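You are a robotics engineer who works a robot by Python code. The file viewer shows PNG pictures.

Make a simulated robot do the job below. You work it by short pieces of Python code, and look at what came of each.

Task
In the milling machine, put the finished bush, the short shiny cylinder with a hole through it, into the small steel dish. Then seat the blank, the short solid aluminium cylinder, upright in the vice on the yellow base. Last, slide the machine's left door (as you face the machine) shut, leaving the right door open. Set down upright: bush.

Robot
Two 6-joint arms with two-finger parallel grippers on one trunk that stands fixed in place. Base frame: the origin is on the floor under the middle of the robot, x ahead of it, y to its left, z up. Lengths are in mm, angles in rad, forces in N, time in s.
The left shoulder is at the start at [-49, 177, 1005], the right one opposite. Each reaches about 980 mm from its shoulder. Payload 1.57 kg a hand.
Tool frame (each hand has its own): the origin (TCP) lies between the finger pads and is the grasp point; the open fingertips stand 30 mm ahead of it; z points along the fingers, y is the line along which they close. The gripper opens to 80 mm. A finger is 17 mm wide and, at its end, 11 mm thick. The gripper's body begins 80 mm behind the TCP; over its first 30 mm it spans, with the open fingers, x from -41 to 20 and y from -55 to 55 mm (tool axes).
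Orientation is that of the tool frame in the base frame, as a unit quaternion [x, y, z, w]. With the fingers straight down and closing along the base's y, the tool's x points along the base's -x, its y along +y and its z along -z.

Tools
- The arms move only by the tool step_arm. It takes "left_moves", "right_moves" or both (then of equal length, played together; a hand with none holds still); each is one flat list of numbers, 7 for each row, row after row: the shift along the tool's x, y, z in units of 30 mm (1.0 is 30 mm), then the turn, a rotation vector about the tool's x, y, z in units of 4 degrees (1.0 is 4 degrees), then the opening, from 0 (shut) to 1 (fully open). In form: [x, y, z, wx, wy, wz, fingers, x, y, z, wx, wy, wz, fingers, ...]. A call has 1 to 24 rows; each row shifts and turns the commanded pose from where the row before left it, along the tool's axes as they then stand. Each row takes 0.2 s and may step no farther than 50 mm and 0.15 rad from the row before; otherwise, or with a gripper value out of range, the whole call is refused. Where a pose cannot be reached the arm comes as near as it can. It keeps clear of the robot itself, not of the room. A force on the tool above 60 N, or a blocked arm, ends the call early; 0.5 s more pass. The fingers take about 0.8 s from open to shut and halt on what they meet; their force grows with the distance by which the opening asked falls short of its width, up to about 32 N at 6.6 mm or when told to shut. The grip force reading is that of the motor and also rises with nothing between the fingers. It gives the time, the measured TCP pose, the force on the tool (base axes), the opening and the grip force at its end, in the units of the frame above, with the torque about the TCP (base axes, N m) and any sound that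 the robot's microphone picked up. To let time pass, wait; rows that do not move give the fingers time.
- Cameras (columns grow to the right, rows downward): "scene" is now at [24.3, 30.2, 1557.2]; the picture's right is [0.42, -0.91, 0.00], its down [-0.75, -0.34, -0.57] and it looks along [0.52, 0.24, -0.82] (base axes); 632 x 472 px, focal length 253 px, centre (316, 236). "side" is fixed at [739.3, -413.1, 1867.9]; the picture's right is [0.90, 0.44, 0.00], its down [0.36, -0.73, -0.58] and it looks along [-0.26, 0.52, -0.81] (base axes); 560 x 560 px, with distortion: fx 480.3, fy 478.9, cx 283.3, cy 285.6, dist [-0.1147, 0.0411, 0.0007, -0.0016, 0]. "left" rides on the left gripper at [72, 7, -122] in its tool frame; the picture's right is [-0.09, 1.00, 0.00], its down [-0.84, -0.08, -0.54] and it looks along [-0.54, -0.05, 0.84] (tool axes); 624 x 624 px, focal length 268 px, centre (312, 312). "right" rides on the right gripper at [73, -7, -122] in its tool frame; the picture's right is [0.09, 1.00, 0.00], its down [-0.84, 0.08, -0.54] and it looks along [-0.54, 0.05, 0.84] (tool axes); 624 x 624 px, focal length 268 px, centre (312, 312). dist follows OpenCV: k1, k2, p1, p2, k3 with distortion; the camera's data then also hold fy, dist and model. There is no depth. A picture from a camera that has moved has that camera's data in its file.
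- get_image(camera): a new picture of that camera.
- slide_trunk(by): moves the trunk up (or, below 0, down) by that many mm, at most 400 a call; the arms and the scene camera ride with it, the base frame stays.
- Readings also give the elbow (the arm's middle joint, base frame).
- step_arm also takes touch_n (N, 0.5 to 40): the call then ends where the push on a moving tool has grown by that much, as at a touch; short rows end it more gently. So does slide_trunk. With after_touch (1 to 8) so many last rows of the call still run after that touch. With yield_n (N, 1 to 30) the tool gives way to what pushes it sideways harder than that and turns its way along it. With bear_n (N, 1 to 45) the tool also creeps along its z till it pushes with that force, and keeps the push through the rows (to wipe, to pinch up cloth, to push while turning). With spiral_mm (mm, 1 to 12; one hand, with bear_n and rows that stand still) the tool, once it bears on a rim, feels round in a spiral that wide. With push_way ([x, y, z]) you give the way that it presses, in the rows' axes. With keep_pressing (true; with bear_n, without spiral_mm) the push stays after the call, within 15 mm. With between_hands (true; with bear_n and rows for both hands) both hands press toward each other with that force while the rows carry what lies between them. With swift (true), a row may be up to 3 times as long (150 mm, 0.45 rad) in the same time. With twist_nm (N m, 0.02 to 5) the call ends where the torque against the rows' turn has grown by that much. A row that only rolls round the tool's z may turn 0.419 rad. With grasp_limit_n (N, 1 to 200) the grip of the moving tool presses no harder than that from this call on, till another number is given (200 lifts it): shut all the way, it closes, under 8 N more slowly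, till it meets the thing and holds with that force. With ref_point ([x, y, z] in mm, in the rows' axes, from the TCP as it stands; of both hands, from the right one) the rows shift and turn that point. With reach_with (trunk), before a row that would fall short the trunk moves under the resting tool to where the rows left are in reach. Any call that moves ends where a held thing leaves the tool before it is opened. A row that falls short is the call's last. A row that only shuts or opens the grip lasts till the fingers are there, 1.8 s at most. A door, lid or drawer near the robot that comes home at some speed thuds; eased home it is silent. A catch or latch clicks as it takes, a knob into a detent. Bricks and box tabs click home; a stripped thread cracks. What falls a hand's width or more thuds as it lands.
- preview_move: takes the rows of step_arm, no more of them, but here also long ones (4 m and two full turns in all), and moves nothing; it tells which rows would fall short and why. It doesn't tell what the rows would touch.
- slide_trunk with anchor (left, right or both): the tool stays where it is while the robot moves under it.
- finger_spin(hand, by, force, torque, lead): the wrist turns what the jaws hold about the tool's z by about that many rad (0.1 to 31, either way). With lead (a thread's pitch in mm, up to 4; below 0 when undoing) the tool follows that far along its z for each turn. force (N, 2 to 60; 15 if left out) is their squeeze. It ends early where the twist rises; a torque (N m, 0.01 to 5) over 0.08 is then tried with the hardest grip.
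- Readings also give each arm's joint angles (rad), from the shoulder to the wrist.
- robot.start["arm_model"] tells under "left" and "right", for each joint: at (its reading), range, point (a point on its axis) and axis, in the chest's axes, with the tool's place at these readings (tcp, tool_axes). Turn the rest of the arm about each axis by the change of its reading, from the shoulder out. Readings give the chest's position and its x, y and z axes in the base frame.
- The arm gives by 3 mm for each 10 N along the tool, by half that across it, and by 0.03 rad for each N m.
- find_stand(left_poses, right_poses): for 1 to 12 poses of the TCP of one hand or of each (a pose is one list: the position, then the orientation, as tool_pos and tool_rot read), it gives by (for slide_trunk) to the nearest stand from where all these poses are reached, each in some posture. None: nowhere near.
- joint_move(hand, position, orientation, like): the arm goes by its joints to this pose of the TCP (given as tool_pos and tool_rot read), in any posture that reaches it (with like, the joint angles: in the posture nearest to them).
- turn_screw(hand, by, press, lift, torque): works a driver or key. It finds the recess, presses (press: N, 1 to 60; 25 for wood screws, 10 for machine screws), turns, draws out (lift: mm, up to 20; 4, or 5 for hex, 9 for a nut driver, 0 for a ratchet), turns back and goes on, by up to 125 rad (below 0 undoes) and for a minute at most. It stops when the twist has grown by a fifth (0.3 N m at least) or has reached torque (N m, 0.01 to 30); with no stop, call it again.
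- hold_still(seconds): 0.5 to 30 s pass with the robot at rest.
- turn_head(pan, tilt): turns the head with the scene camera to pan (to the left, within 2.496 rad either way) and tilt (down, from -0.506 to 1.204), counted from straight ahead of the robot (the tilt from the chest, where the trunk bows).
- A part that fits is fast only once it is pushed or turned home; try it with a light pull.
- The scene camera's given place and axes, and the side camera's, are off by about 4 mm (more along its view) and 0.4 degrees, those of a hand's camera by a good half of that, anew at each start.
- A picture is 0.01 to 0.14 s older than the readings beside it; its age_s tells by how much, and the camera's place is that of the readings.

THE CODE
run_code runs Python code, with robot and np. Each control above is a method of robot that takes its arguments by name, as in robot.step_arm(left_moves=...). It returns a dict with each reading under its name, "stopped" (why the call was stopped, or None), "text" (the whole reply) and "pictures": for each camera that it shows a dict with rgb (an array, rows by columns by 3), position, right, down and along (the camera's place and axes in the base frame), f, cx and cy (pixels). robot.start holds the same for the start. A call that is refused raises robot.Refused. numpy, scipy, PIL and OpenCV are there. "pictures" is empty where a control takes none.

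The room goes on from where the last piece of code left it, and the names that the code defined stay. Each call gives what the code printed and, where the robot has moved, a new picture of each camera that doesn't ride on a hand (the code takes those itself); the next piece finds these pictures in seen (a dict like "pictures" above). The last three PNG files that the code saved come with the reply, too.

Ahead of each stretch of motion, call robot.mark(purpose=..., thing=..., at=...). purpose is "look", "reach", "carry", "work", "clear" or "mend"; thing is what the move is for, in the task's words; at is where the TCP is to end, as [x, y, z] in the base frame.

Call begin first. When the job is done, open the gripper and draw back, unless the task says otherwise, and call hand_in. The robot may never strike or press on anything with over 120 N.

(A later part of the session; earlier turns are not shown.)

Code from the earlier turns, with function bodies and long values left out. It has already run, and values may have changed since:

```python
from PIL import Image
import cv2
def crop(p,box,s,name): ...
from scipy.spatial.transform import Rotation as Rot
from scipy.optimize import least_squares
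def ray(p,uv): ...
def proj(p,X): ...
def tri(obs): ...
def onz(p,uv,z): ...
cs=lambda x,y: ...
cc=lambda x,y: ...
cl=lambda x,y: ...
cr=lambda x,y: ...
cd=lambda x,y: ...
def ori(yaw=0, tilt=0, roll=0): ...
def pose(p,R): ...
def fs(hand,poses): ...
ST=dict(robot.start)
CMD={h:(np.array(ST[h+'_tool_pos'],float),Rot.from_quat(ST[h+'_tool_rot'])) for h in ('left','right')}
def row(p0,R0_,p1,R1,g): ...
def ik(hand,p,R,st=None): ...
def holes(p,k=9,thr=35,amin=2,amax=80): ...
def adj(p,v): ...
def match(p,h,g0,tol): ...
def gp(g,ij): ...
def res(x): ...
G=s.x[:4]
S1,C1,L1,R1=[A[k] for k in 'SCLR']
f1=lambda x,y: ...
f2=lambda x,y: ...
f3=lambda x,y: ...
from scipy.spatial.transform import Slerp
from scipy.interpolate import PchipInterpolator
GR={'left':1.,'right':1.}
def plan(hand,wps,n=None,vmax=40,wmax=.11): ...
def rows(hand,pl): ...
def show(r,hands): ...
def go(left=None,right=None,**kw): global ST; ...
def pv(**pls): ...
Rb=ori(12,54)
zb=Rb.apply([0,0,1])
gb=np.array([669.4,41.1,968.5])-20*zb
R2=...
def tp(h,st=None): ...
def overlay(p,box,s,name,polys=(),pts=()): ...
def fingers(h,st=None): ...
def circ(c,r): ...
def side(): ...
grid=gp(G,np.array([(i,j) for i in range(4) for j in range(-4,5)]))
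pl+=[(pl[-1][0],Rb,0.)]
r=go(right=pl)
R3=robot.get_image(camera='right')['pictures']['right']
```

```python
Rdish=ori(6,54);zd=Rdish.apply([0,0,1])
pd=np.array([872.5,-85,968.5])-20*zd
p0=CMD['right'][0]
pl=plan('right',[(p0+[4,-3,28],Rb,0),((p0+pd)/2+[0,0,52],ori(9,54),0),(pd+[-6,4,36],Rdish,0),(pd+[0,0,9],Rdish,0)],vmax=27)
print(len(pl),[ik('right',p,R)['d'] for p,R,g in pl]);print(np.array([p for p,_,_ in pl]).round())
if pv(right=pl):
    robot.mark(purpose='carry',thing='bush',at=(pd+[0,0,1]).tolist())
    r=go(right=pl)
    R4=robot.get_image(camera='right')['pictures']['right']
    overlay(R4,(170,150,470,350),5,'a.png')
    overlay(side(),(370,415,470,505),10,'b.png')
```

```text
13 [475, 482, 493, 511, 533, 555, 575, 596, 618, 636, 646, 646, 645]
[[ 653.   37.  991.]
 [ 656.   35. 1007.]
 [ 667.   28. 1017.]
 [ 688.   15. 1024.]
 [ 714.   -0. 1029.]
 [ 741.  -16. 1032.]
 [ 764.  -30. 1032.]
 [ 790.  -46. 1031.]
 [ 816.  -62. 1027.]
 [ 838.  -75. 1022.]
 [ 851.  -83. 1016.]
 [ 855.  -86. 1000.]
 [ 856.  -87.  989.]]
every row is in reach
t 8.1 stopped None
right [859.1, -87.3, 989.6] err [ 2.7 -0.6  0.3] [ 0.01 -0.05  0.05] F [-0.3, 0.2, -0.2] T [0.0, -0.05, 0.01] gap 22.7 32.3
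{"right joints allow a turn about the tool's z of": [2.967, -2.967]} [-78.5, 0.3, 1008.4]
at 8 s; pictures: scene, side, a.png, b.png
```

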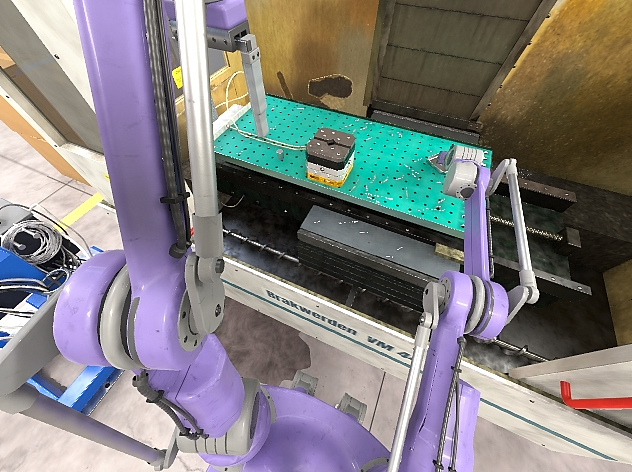

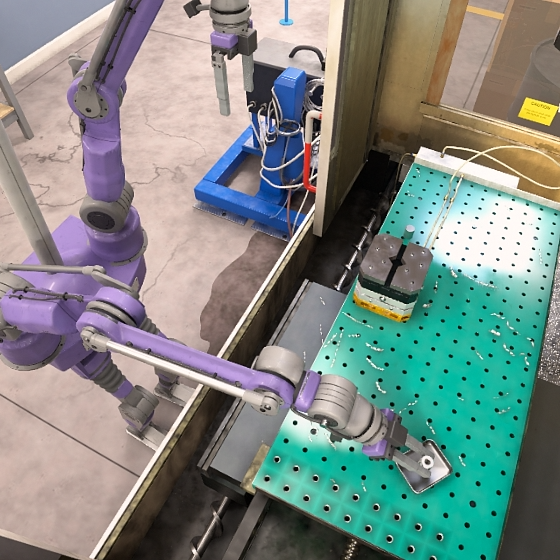

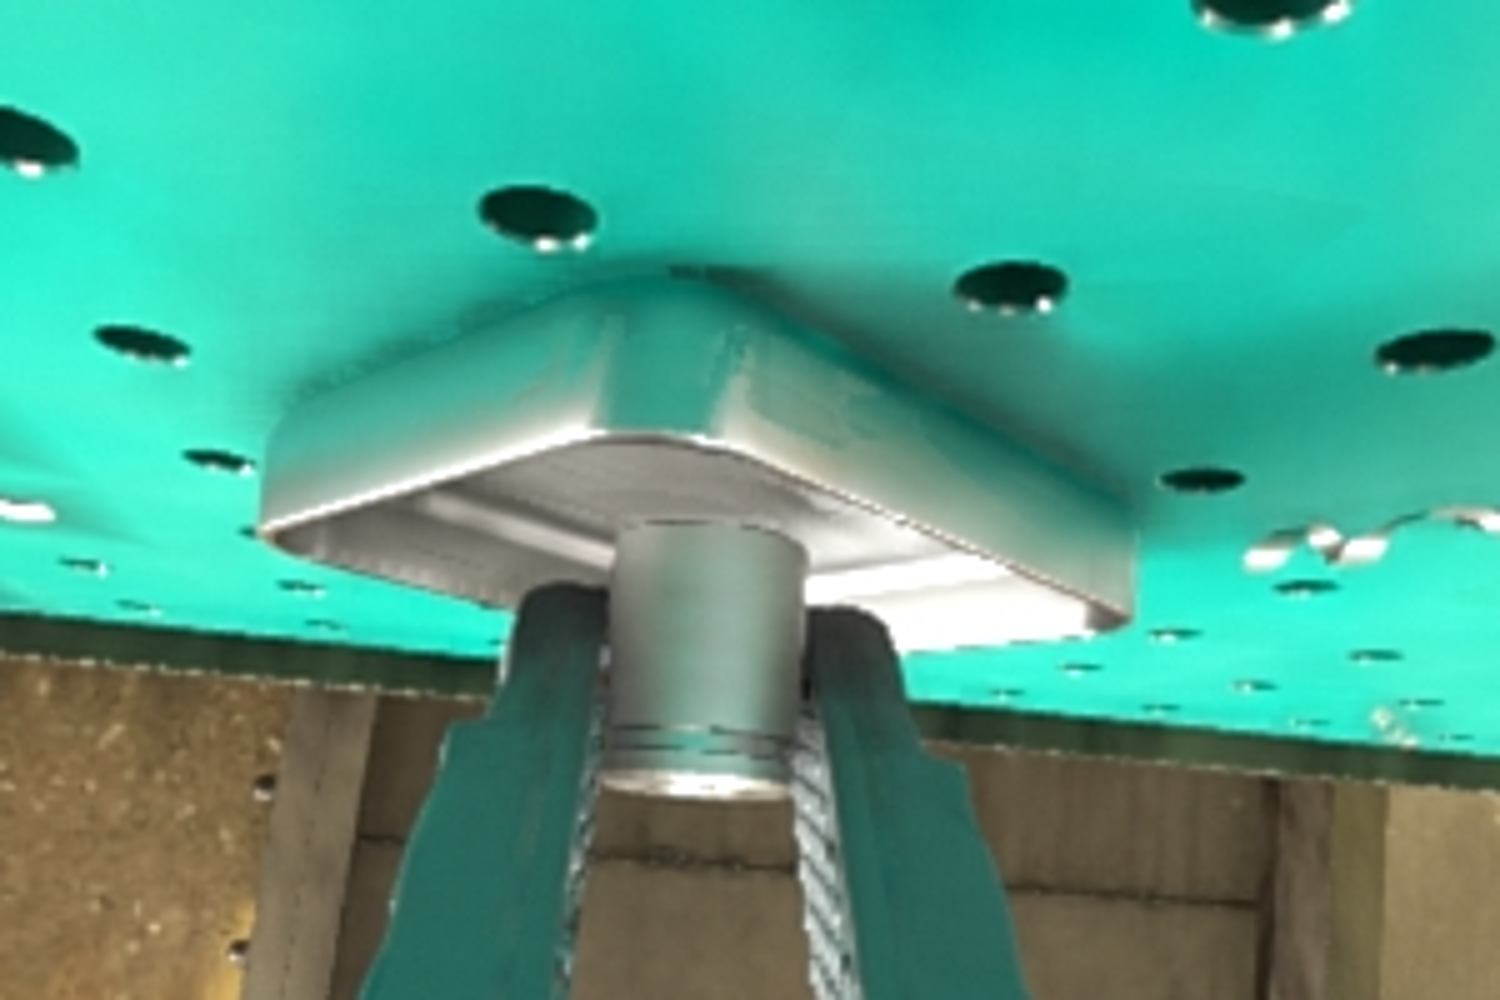

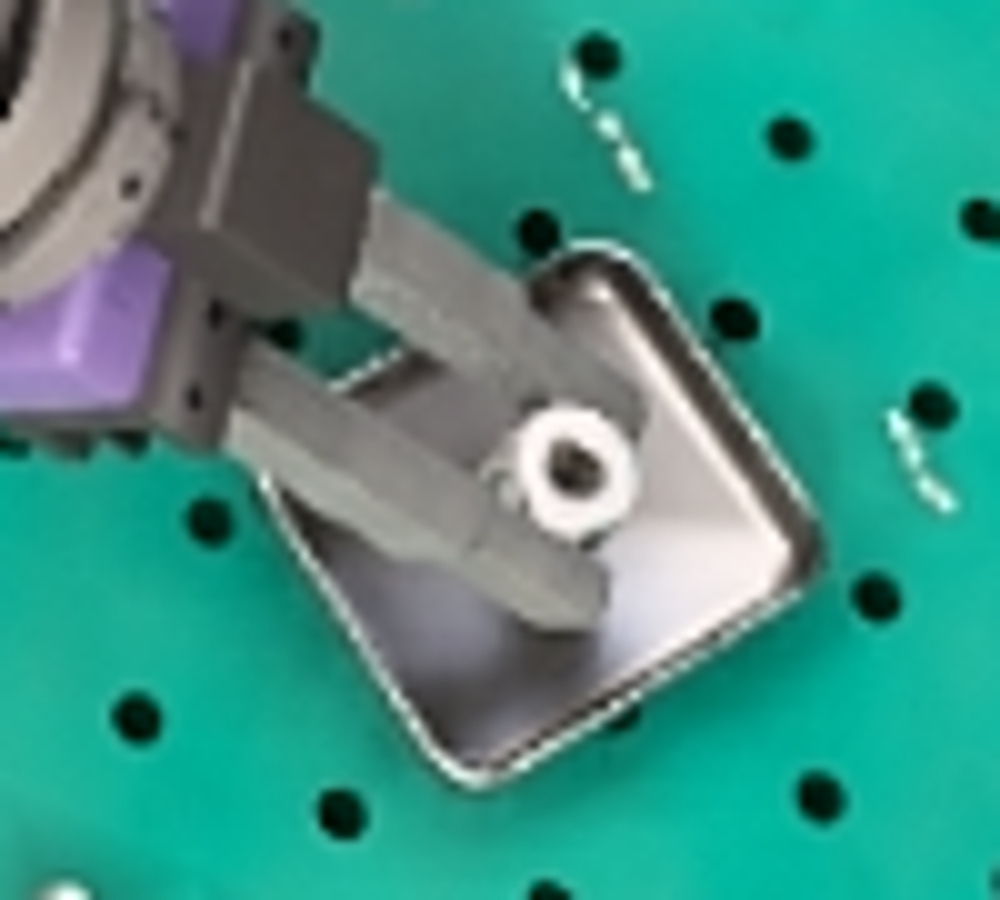

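```python
p,R=CMD['right']
r=go(right=[(p+[0,0,-d],R,0.) for d in (3,5.5,7.5,9,10,11)],touch_n=2.5)
print(r['text'])
R4=robot.get_image(camera='right')['pictures']['right'];overlay(R4,(170,150,470,350),4,'a.png')
```

```text
t 9.6 stopped stopped in row 5 (right hand): the force on the tool changed by as much as was asked; the commanded pose now lies on the row's line, as far along as the tool got
right [858.8, -87.5, 983.1] err [ 2.4 -0.8  4.8] [-0.04 -0.06 -0.11] F [0.9, 0.5, 0.0] T [0.0, -0.01, -0.01] gap 22.7 31.9
{"right joints allow a turn about the tool's z of": [2.967, -2.967], 'stopped in row 5 (right hand)': "the force on the tool changed by as much as was asked; the commanded pose now lies on the row's line, as far along as the tool got"} [-78.7, 0.3, 1008.3]
time: 9.6
left_tool_pos: [300.5, 285.9, 1363.1]
left_tool_rot: [0.0, 1.0, 0.0, 0.0]
left_contact_force: [-0.2, -0.6, 0.5]
left_wrist_torque: [0.02, 0.01, 0.0]
left_finger_gap: 80.0
left_finger_force: 0.1
left_joint angles: [0.38, 0.115, 0.0, 0.499, 0.049, 1.449, -0.384]
left_elbow: [33.1, 190.3, 1337.5]
right_tool_pos: [858.8, -87.5, 983.1]
right_tool_rot: [-0.046, 0.89, 0.023, 0.454]
right_contact_force: [0.9, 0.5, 0.0]
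right_wrist_torque: [0.0, -0.01, -0.01]
right_finger_gap: 22.7
right_finger_force: 31.9
right_joint angles: [-0.099, 1.049, 0.0, 1.47, -0.003, 0.496, -0.012]
right_elbow: [266.3, -146.2, 1134.6]
right joints allow a turn about the tool's z of: [2.967, -2.967]
trunk travel left (down, up): [-286.0, 42.0]
chest position: [-78.7, 0.3, 1008.3]
chest axes: [[0.9914, 0.0, -0.1312], [0.0, 1.0, 0.0], [0.1312, 0.0, 0.9914]]
head pan, tilt: [0.431, 0.965]
stopped in row 5 (right hand): the force on the tool changed by as much as was asked; the commanded pose now lies on the row's line, as far along as the tool got
at 10 s; pictures: scene, side, a.png
```

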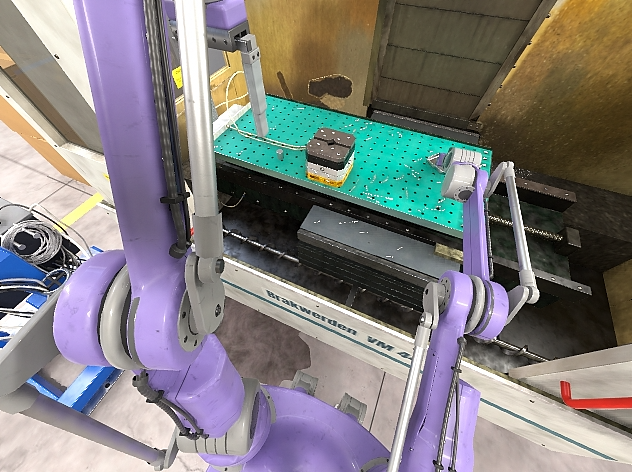

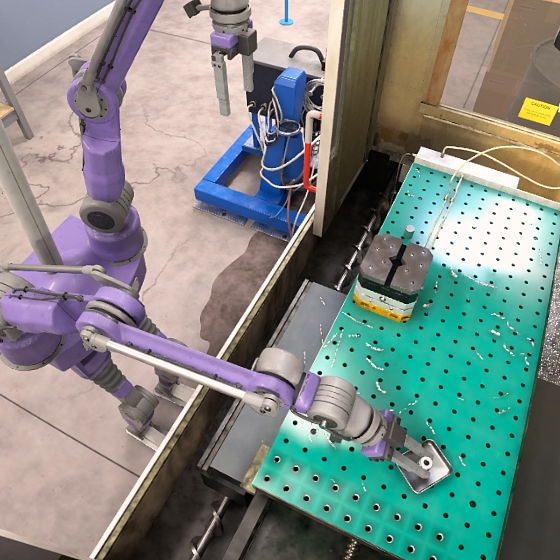

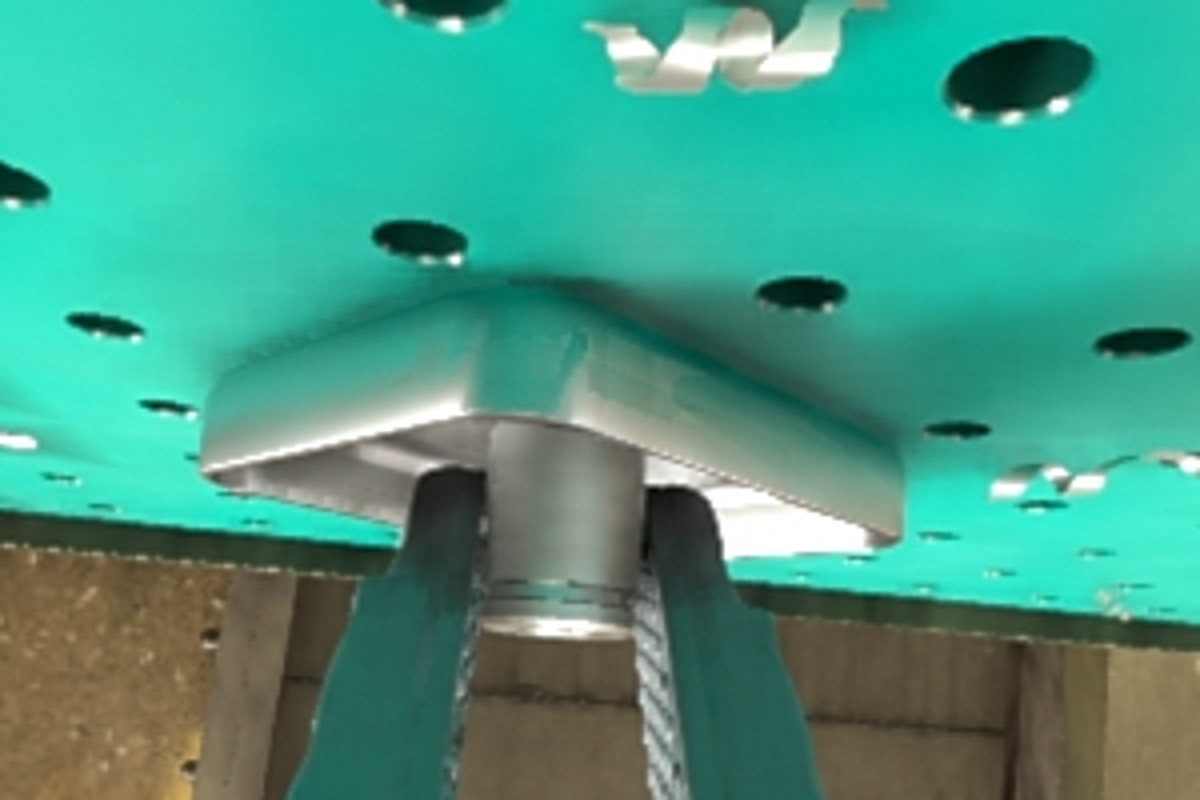

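```python
p,R=CMD['right']=(np.array([pd[0],pd[1],982.9]),Rdish)
home=np.array([310,-170,1170.])
robot.mark(purpose='clear',thing='bush',at=home.tolist())
GR['right']=.46
pl=[(p,R,.46)]+plan('right',[(p+[-30,-3,36],R,.46),(p+[-110,-13,80],ori(6,51),.5),(home,ori(2,22),1.)],vmax=42)
print(len(pl),ik('right',*pl[-1][:2]))
if pv(right=pl):
    r=go(right=pl)
    overlay(side(),(370,415,470,505),8,'b.png')
```

```text
18 {'d': 422, 'q': [-0.015, -0.527, 0.0, 1.229, 0.006, 1.055, -0.022], 'elbow': [-181.0, -179.0, 1321.0], 'wrist': [228.0, -173.0, 1374.0]}
every row is in reach
t 14.3 stopped None
right [309.4, -171.3, 1171.0] err [-0.6 -1.3  1. ] [-0.08 -0.15  0.2 ] F [-0.5, -0.2, 0.1] T [0.0, 0.0, -0.02] gap 79.5 0.0
{"right joints allow a turn about the tool's z of": [2.967, -2.967]} [-78.8, 0.3, 1008.4]
at 14 s; pictures: scene, side, b.png
```

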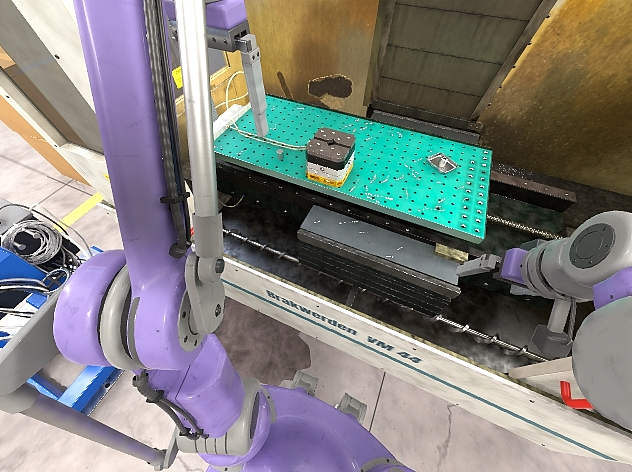

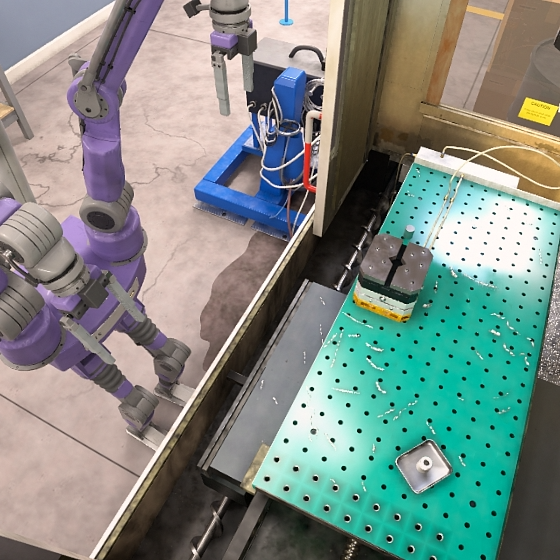

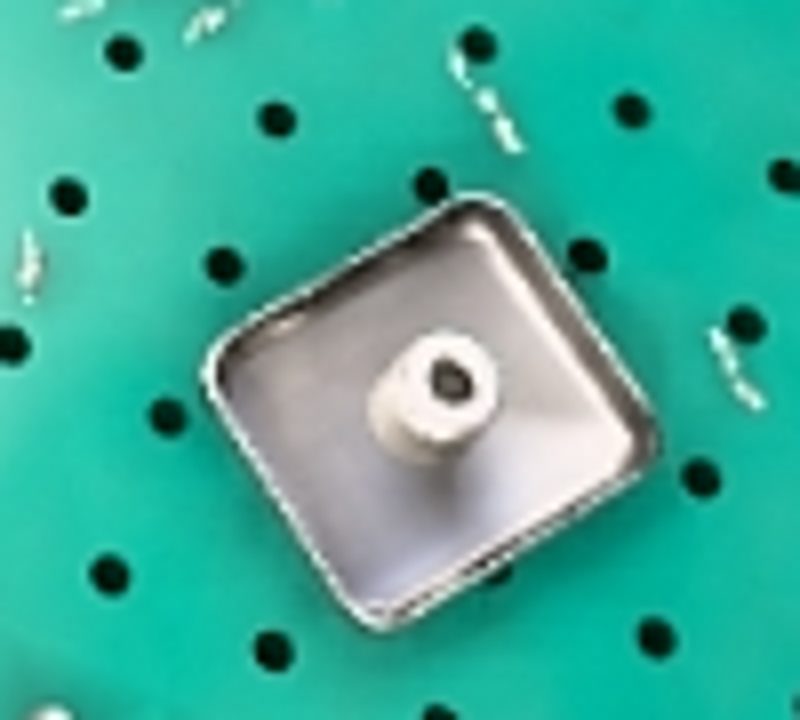

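```python
# pose of the R2 picture in the grid frame
def fitcam(p,h,ij,v0=np.zeros(6)):
    s=least_squares(lambda v:(proj(adj(p,v),gp(G,ij))-h).ravel(),v0,loss='soft_l1',f_scale=.3,x_scale=[1,1,1,.002,.002,.002])
    print('fit',len(h),s.x[:3].round(1),np.degrees(s.x[3:]).round(2),np.median(abs(s.fun)).round(2));return adj(p,s.x)
def autocam(p,tol=7,k=15,amax=700):
    h=holes(p,k=k,amax=amax,amin=4,thr=60);ij=np.array([(i,j) for i in range(11) for j in range(-4,18)]);u=proj(p,gp(G,ij))
    q=p
    for t in (tol,1.5):
        u=proj(q,gp(G,ij));D=np.linalg.norm(h[:,None]-u[None],axis=2);m=D.min(1)<t
        q=fitcam(p,h[m],ij[D.argmin(1)[m]])
    return q
R2a=autocam(R2)
overlay(R2a,(420,320,624,420),7,'a.png',pts=[[x,206.5,z] for x in (635,673.5,687,720) for z in (1067.5,1062.5,1057.5,1052.5,1047.5)])
overlay(S1,(350,235,440,305),14,'b.png',pts=[[x,y,z] for x,y in ((650,206.5),(700,206.5),(673.4,284.3),(686.6,284.5)) for z in (1067.5,1062.5,1057.5,1052.5)])
overlay(L1,(295,355,350,405),18,'c.png',pts=[[x,y,z] for x,y in ((700.5,270.3),(687,230),(687,310)) for z in (1067.5,1062.5,1057.5,1052.5)])
```

```text
fit 54 [-3.  -0.7 -0.4] [0.   0.05 0.32] 0.15
fit 45 [-3.  -0.8 -0.3] [0.   0.05 0.35] 0.12
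at 14 s; pictures: a.png, b.png, c.png
```

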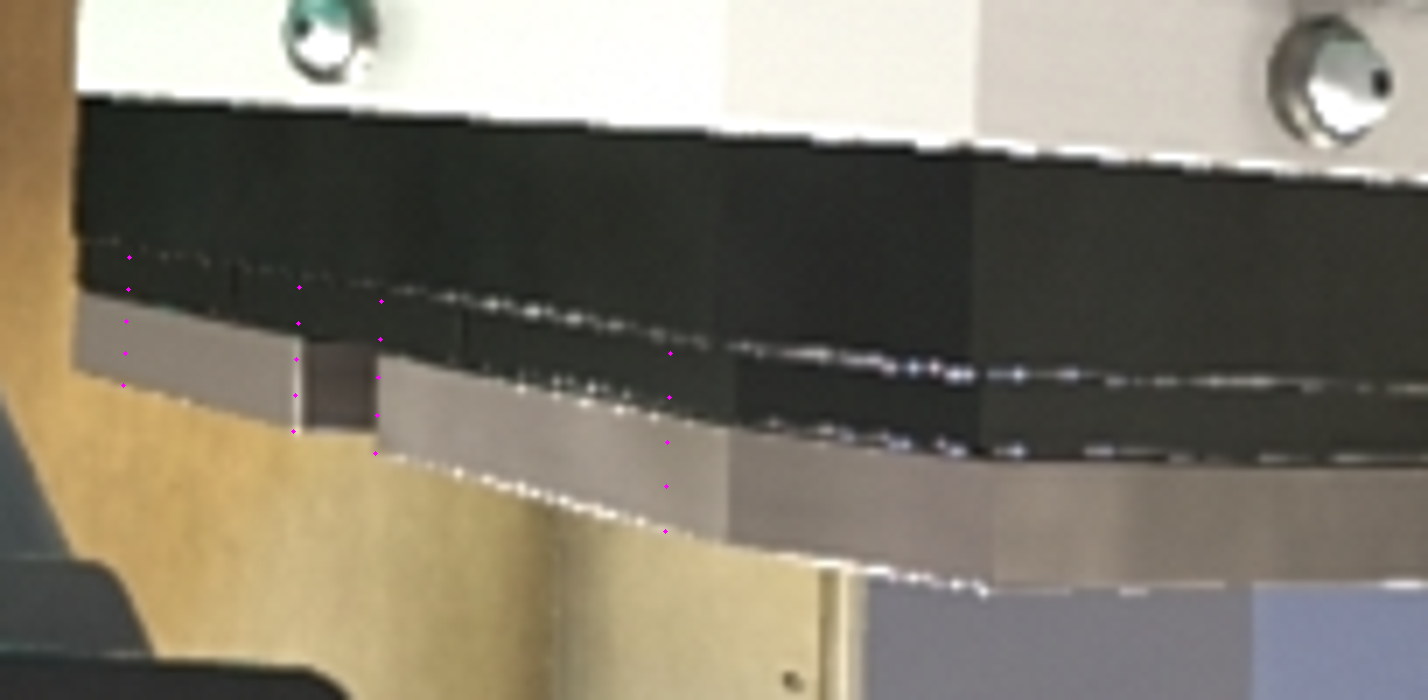

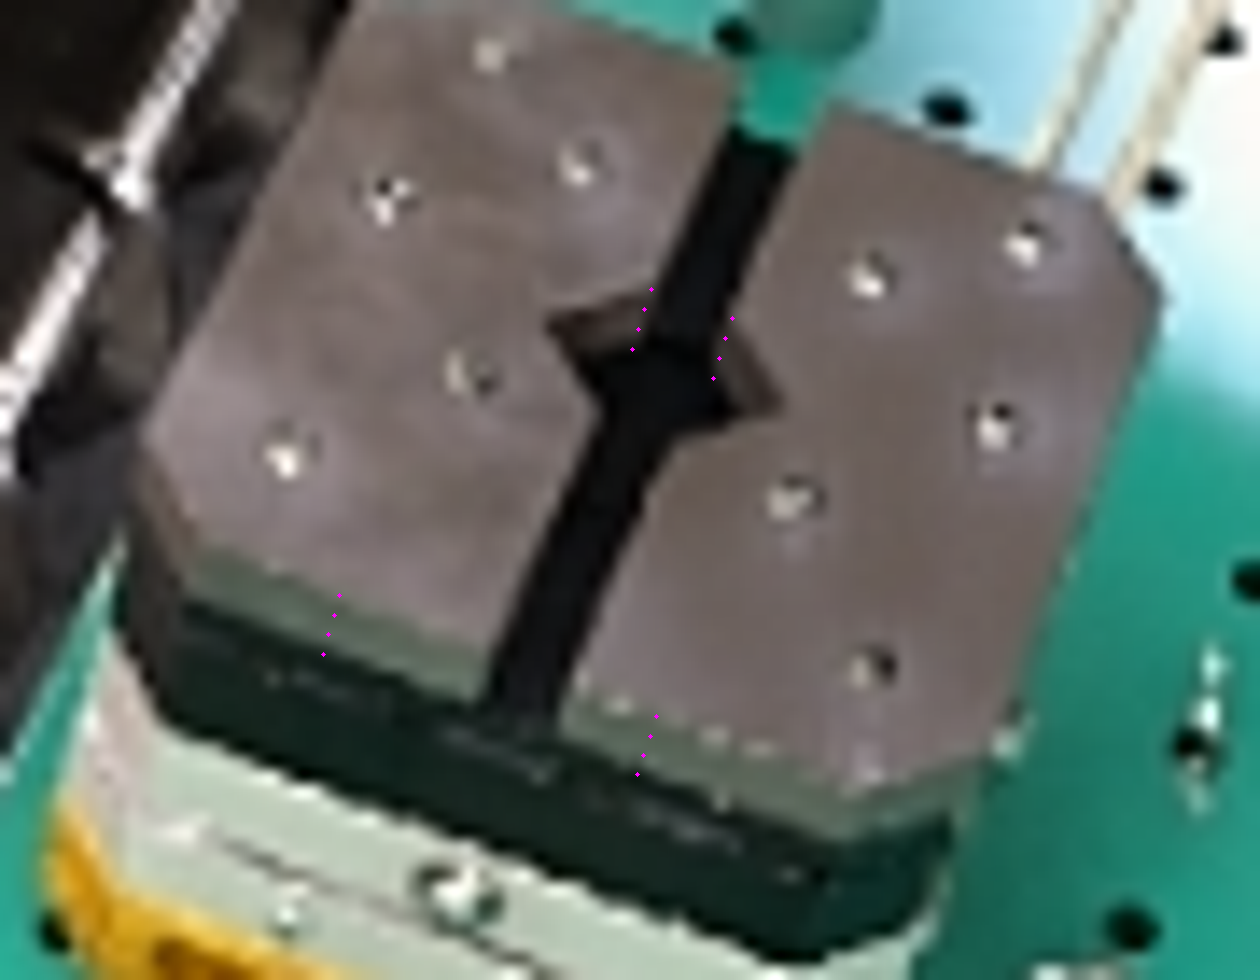

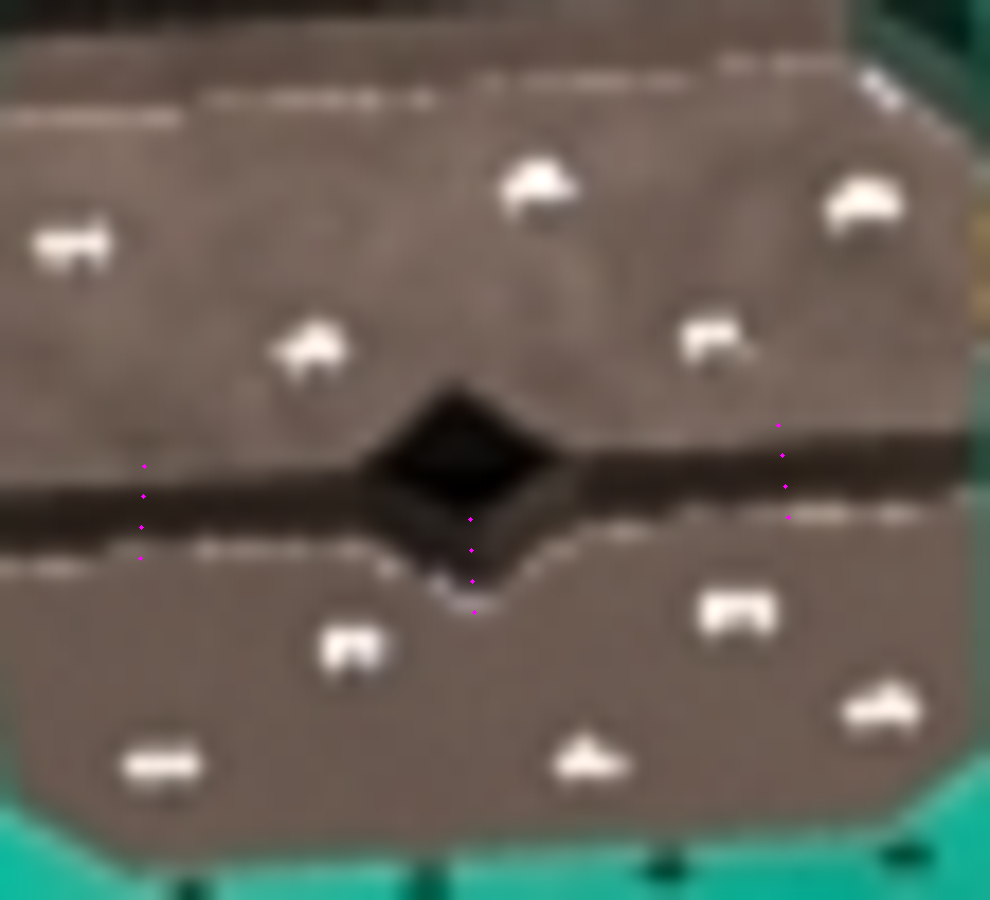

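```python
TB=23
Rk=ori(18,TB);zk=Rk.apply([0,0,1])
low=30*np.cos(np.radians(TB))+8.5*np.sin(np.radians(TB))
zt=950.5+15.5+low
gk=np.array([669.1,461.7,974.7])-zk*(zt-974.7)/np.cos(np.radians(TB));print(gk)
print(ik('left',[670,269,1135],ori(7,TB)),ik('left',gk+[0,0,130],Rk))
pl=plan('left',[(gk-110*zk+[-25,-8,0],ori(15,20),.65),(gk-35*zk,Rk,.58)],vmax=42);print(len(pl),[ik('left',p,R)['d'] for p,R,g in pl])
if pv(left=pl):
    robot.mark(purpose='reach',thing='blank',at=gk.tolist())
    r=go(left=pl);ST2=r
    L2=robot.get_image(camera='left')['pictures']['left']
    bl=[circ([669.1,461.7,950.5],12),circ([669.1,461.7,980],12)]
    S2=side()
    overlay(S2,(365,180,455,260),12,'b.png',fingers('left')+bl)
    L2a=autocam(L2)
    overlay(L2a,(190,180,440,380),6,'a.png',fingers('left')+bl)
```

```text
[660.12319162 458.78325815 996.9363602 ]
{'d': 641, 'q': [0.139, 0.641, 0.0, 1.12, 0.026, 1.039, -0.02], 'elbow': [188.0, 205.0, 1251.0], 'wrist': [585.0, 259.0, 1338.0]} {'d': np.float64(669.2079864470794)}
15 [646, 642, 636, 630, 624, 619, 615, 611, 608, 607, 606, 608, 610, 612, 613]
every row is in reach
t 17.9 stopped None
left [647.8, 453.3, 1028.7] err [ 0.7 -1.3 -0.5] [ 0.   -0.12 -0.04] F [-0.2, 0.0, 0.8] T [0.01, -0.01, -0.01] gap 47.2 0.0
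{"left joints allow a turn about the tool's z of": [2.793, -3.142]} [-78.6, 0.3, 1008.4]
fit 59 [ 2.7  5.6 -2.8] [0.06 0.03 0.05] 0.1
fit 63 [ 2.8  5.6 -2.9] [0.08 0.04 0.06] 0.09
at 18 s; pictures: scene, side, b.png, a.png
```

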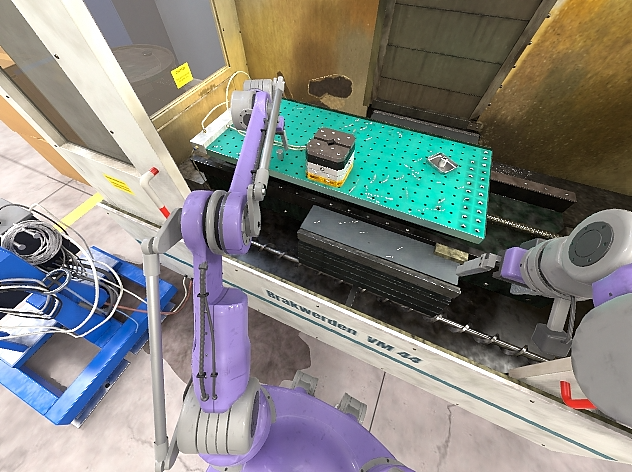

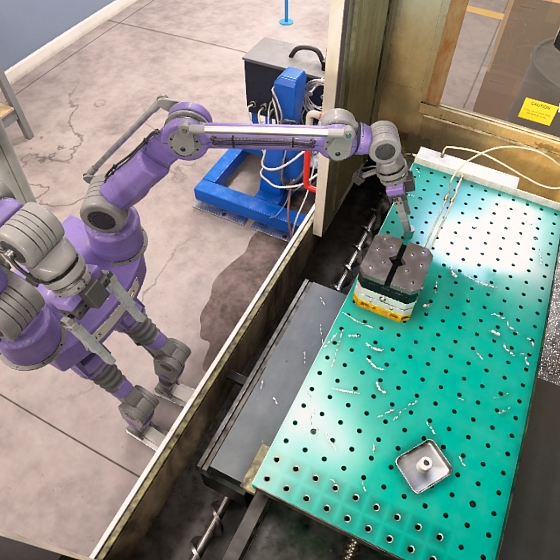

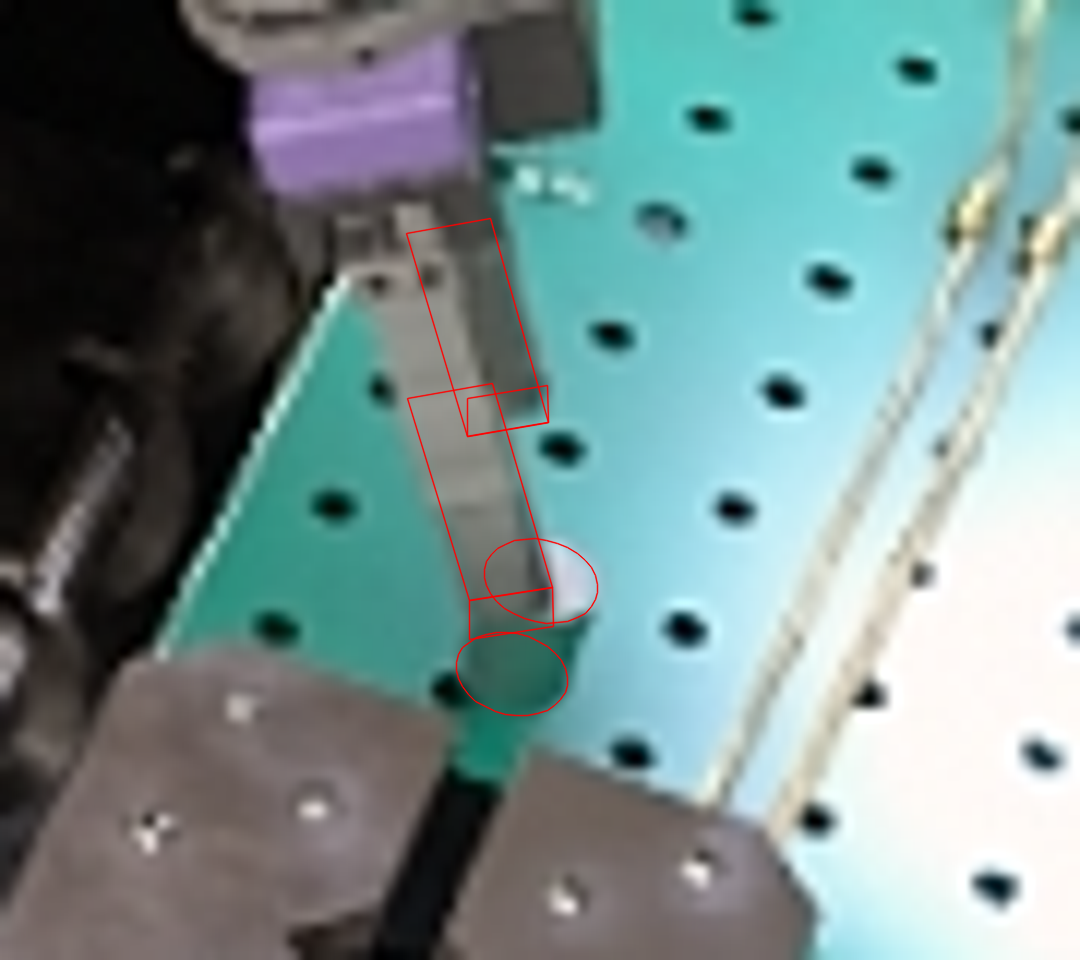

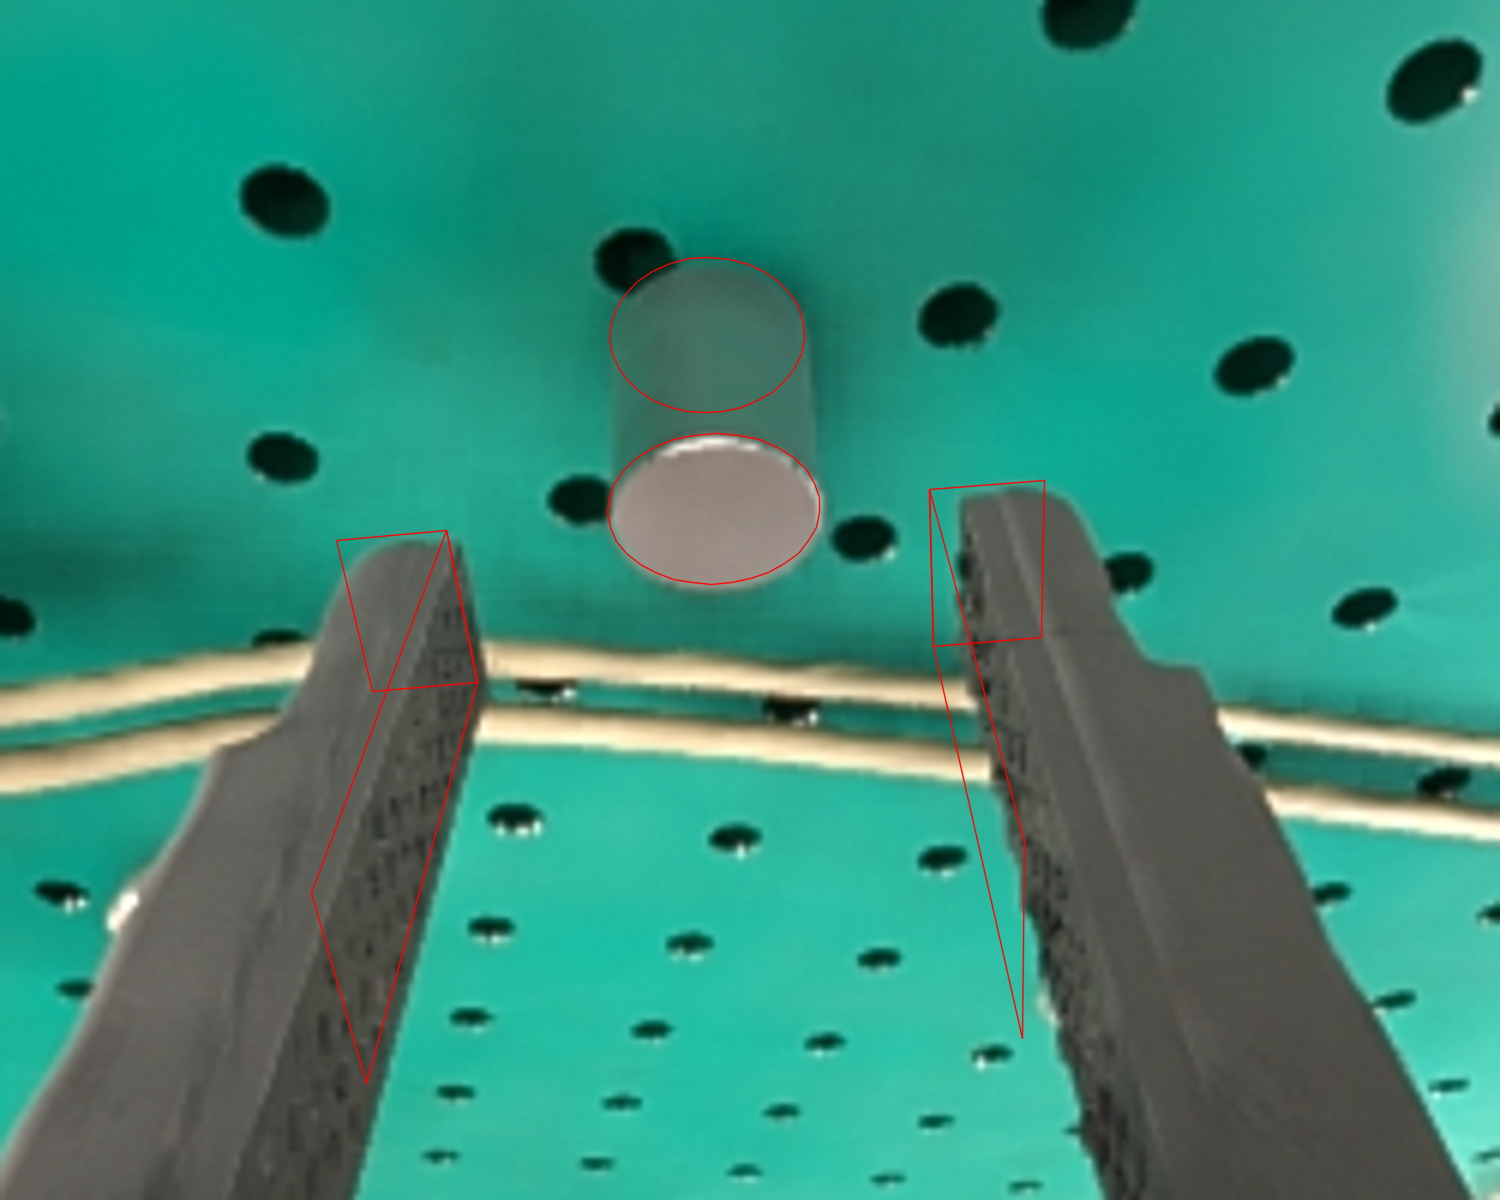

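```python
C2=dict(C1,rgb=seen['scene']['rgb'])
g2=gk+Rk.apply([0,-.4,0])+[0,0,.4]
pl=plan('left',[(g2,Rk,.58)],n=3);pl+=[(pl[-1][0],Rk,0.)]
r=go(left=pl);GST=r
L3=robot.get_image(camera='left')['pictures']['left'];L3a=autocam(L3,tol=10)
overlay(L3a,(220,200,400,340),8,'a.png',fingers('left')+bl)
overlay(side(),(365,180,455,260),12,'b.png',fingers('left')+bl)
```

```text
t 19.8 stopped None
left [660.4, 457.7, 996.1] err [ 0.2 -0.7 -1.2] [ 0.   -0.12 -0.04] F [0.2, -0.2, 0.4] T [-0.07, 0.03, -0.02] gap 22.2 32.1
{"left joints allow a turn about the tool's z of": [2.793, -2.967]} [-78.6, 0.3, 1008.4]
fit 61 [ 3.7  4.4 -2.4] [-0.03  0.08  0.06] 0.11
fit 56 [ 3.7  4.4 -2.4] [-0.04  0.08  0.07] 0.1
at 20 s; pictures: scene, side, a.png, b.png
```

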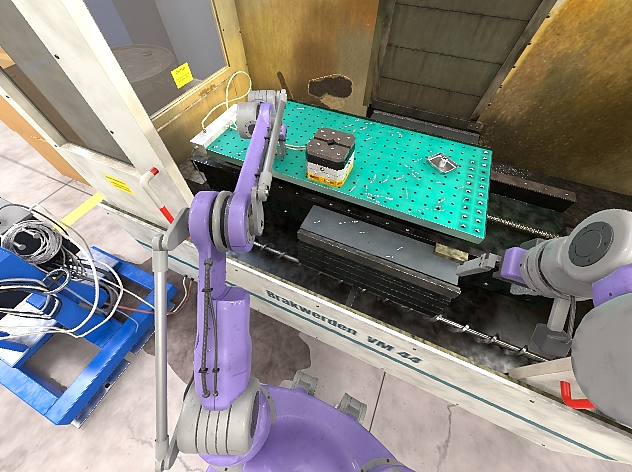

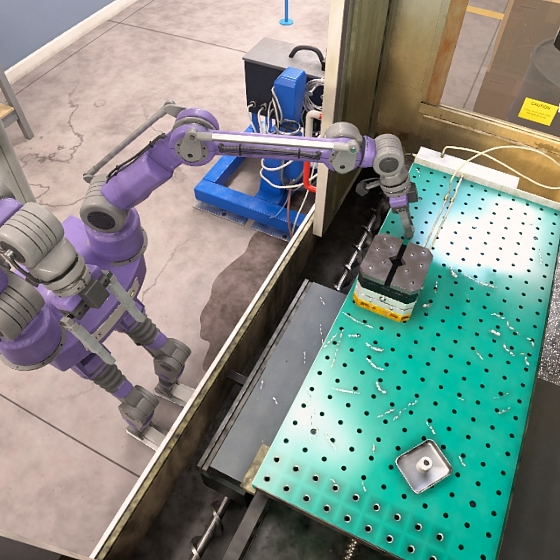

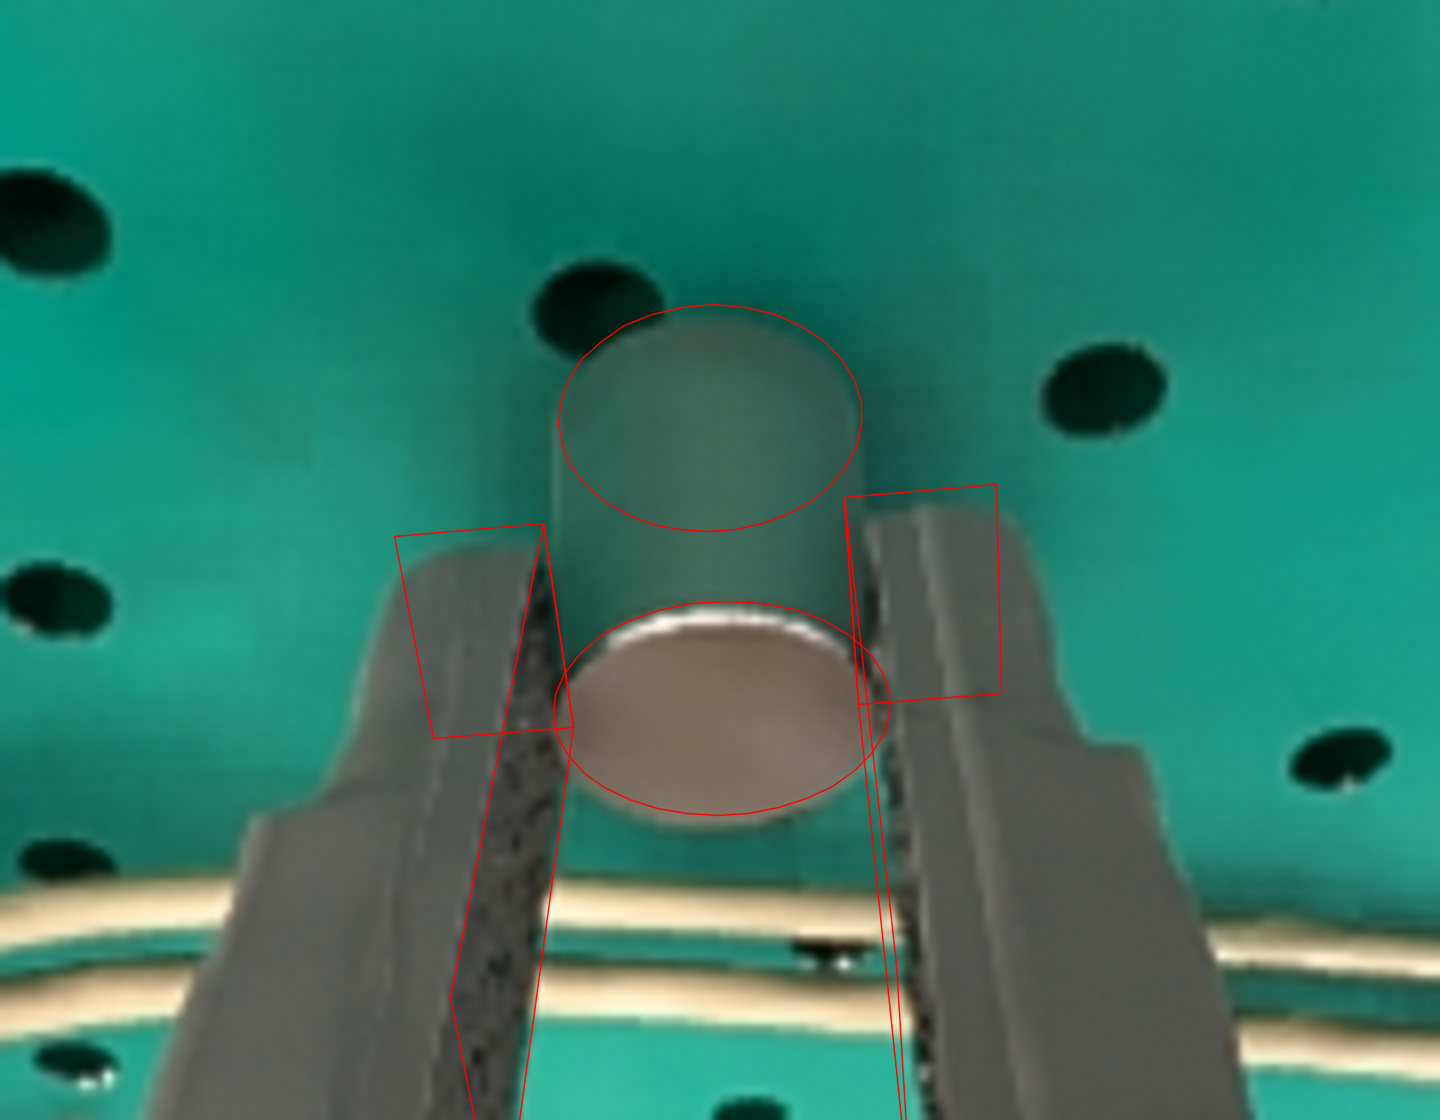

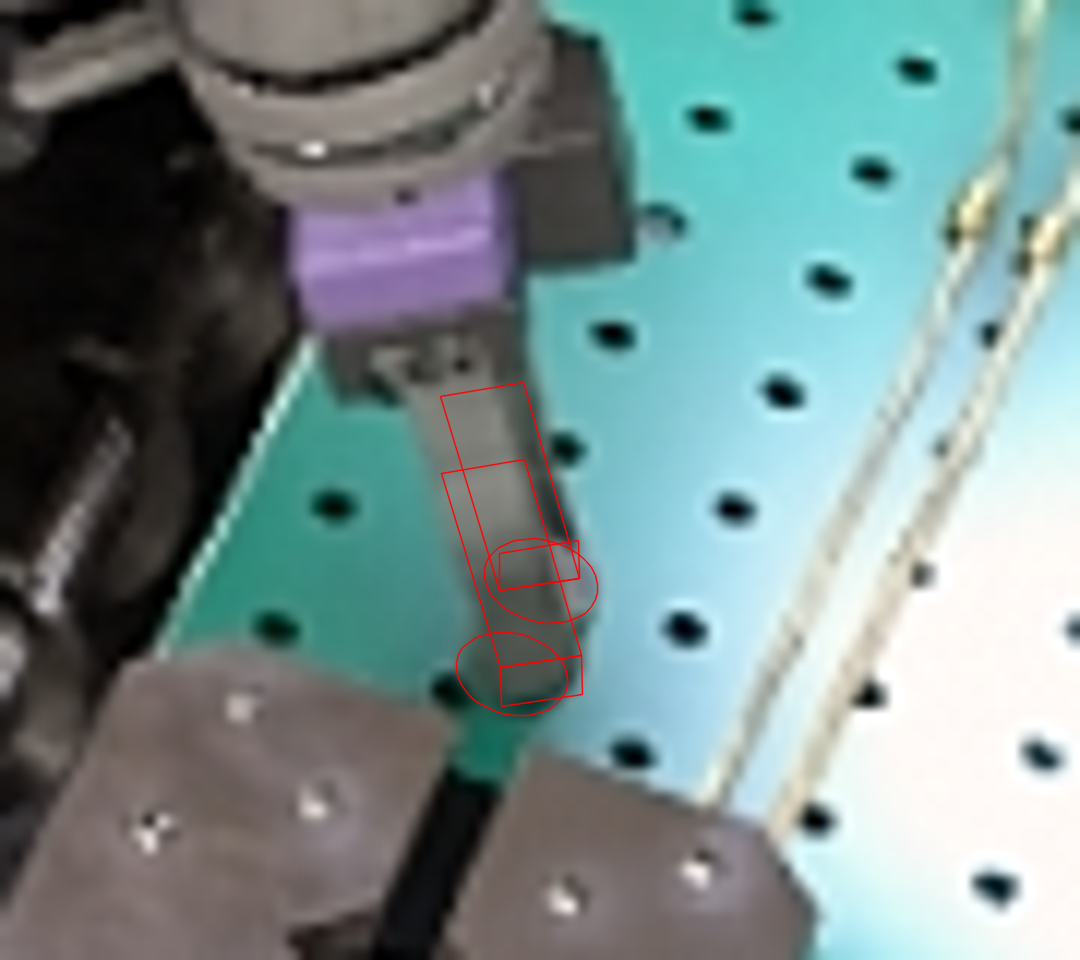

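```python
pg,Rg=tp('left',GST)
bb=Rg.inv().apply(np.array([669.8,461.7,950.5])-pg);print(bb)
Rv=ori(7,TB);V=np.array([680.2,270.3,1067.5])
pvz=V-Rv.apply(bb)
p0=CMD['left'][0]
pl=plan('left',[(p0+[-2,-3,30],Rk,0),([648,432,1095],ori(17,TB),0),([648,370,1134],ori(13,TB),0),(pvz+[-5,22,22],ori(8,TB),0),(pvz+[0,0,6],Rv,0)],vmax=26)
print(len(pl),[ik('left',p,R)['d'] for p,R,g in pl]);print(np.array([p+R.apply(bb) for p,R,_ in pl]).round())
if pv(left=pl):
    robot.mark(purpose='carry',thing='blank',at=(pvz-[0,0,13]).tolist())
    r=go(left=pl)
    L4=robot.get_image(camera='left')['pictures']['left'];L4a=autocam(L4,tol=6)
    def held(La,X):
        B=lambda c:np.array([c['right'],c['down'],c['along']])
        return (np.array(X)-L3a['position'])@B(L3a).T@B(La)+La['position']
    print(held(L4a,[[669.8,461.7,950.5],[669.8,461.7,980.5]]))
    vv=np.array([[660.7,270.3],[673.6,284],[686.8,284],[699.7,270.3],[686.8,256.6],[673.6,256.6]]);vv=np.c_[vv,np.full(6,1067.5)]
    bl=[circ([669.8,461.7,950.5],12),circ([669.8,461.7,980.5],12)]
    overlay(L4a,(220,190,400,330),8,'a.png',[vv]+[held(L4a,b) for b in bl])
    overlay(side(),(360,210,450,290),12,'b.png',[held(L4a,b) for b in bl])
```

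```text
[ 8.5429849   0.93320754 45.9332835 ]
13 [617, 621, 627, 631, 635, 639, 641, 638, 637, 638, 640, 636, 633]
[[ 669.  462.  960.]
 [ 668.  460.  978.]
 [ 664.  455. 1003.]
 [ 660.  446. 1029.]
 [ 657.  435. 1050.]
 [ 657.  417. 1069.]
 [ 658.  393. 1084.]
 [ 658.  368. 1089.]
 [ 662.  342. 1089.]
 [ 669.  315. 1089.]
 [ 675.  291. 1089.]
 [ 679.  277. 1080.]
 [ 680.  270. 1074.]]
every row is in reach
t 22.8 stopped None
left [670.6, 265.9, 1119.3] err [ 0.3 -2.2  0.2] [0.16 0.01 0.29] F [-0.2, -0.5, -1.7] T [-0.03, -0.02, 0.0] gap 22.2 31.8
{"left joints allow a turn about the tool's z of": [2.967, -2.967]} [-78.5, 0.3, 1008.4]
fit 104 [ 4.5  3.4 -2.3] [ 0.08 -0.03 -0.07] 0.09
fit 125 [ 4.6  3.2 -2.1] [ 0.09  0.01 -0.06] 0.09
[[ 679.86395184  270.16283614 1072.25451928]
 [ 679.80795671  270.10070186 1102.25498661]]
at 23 s; pictures: scene, side, a.png, b.png
```

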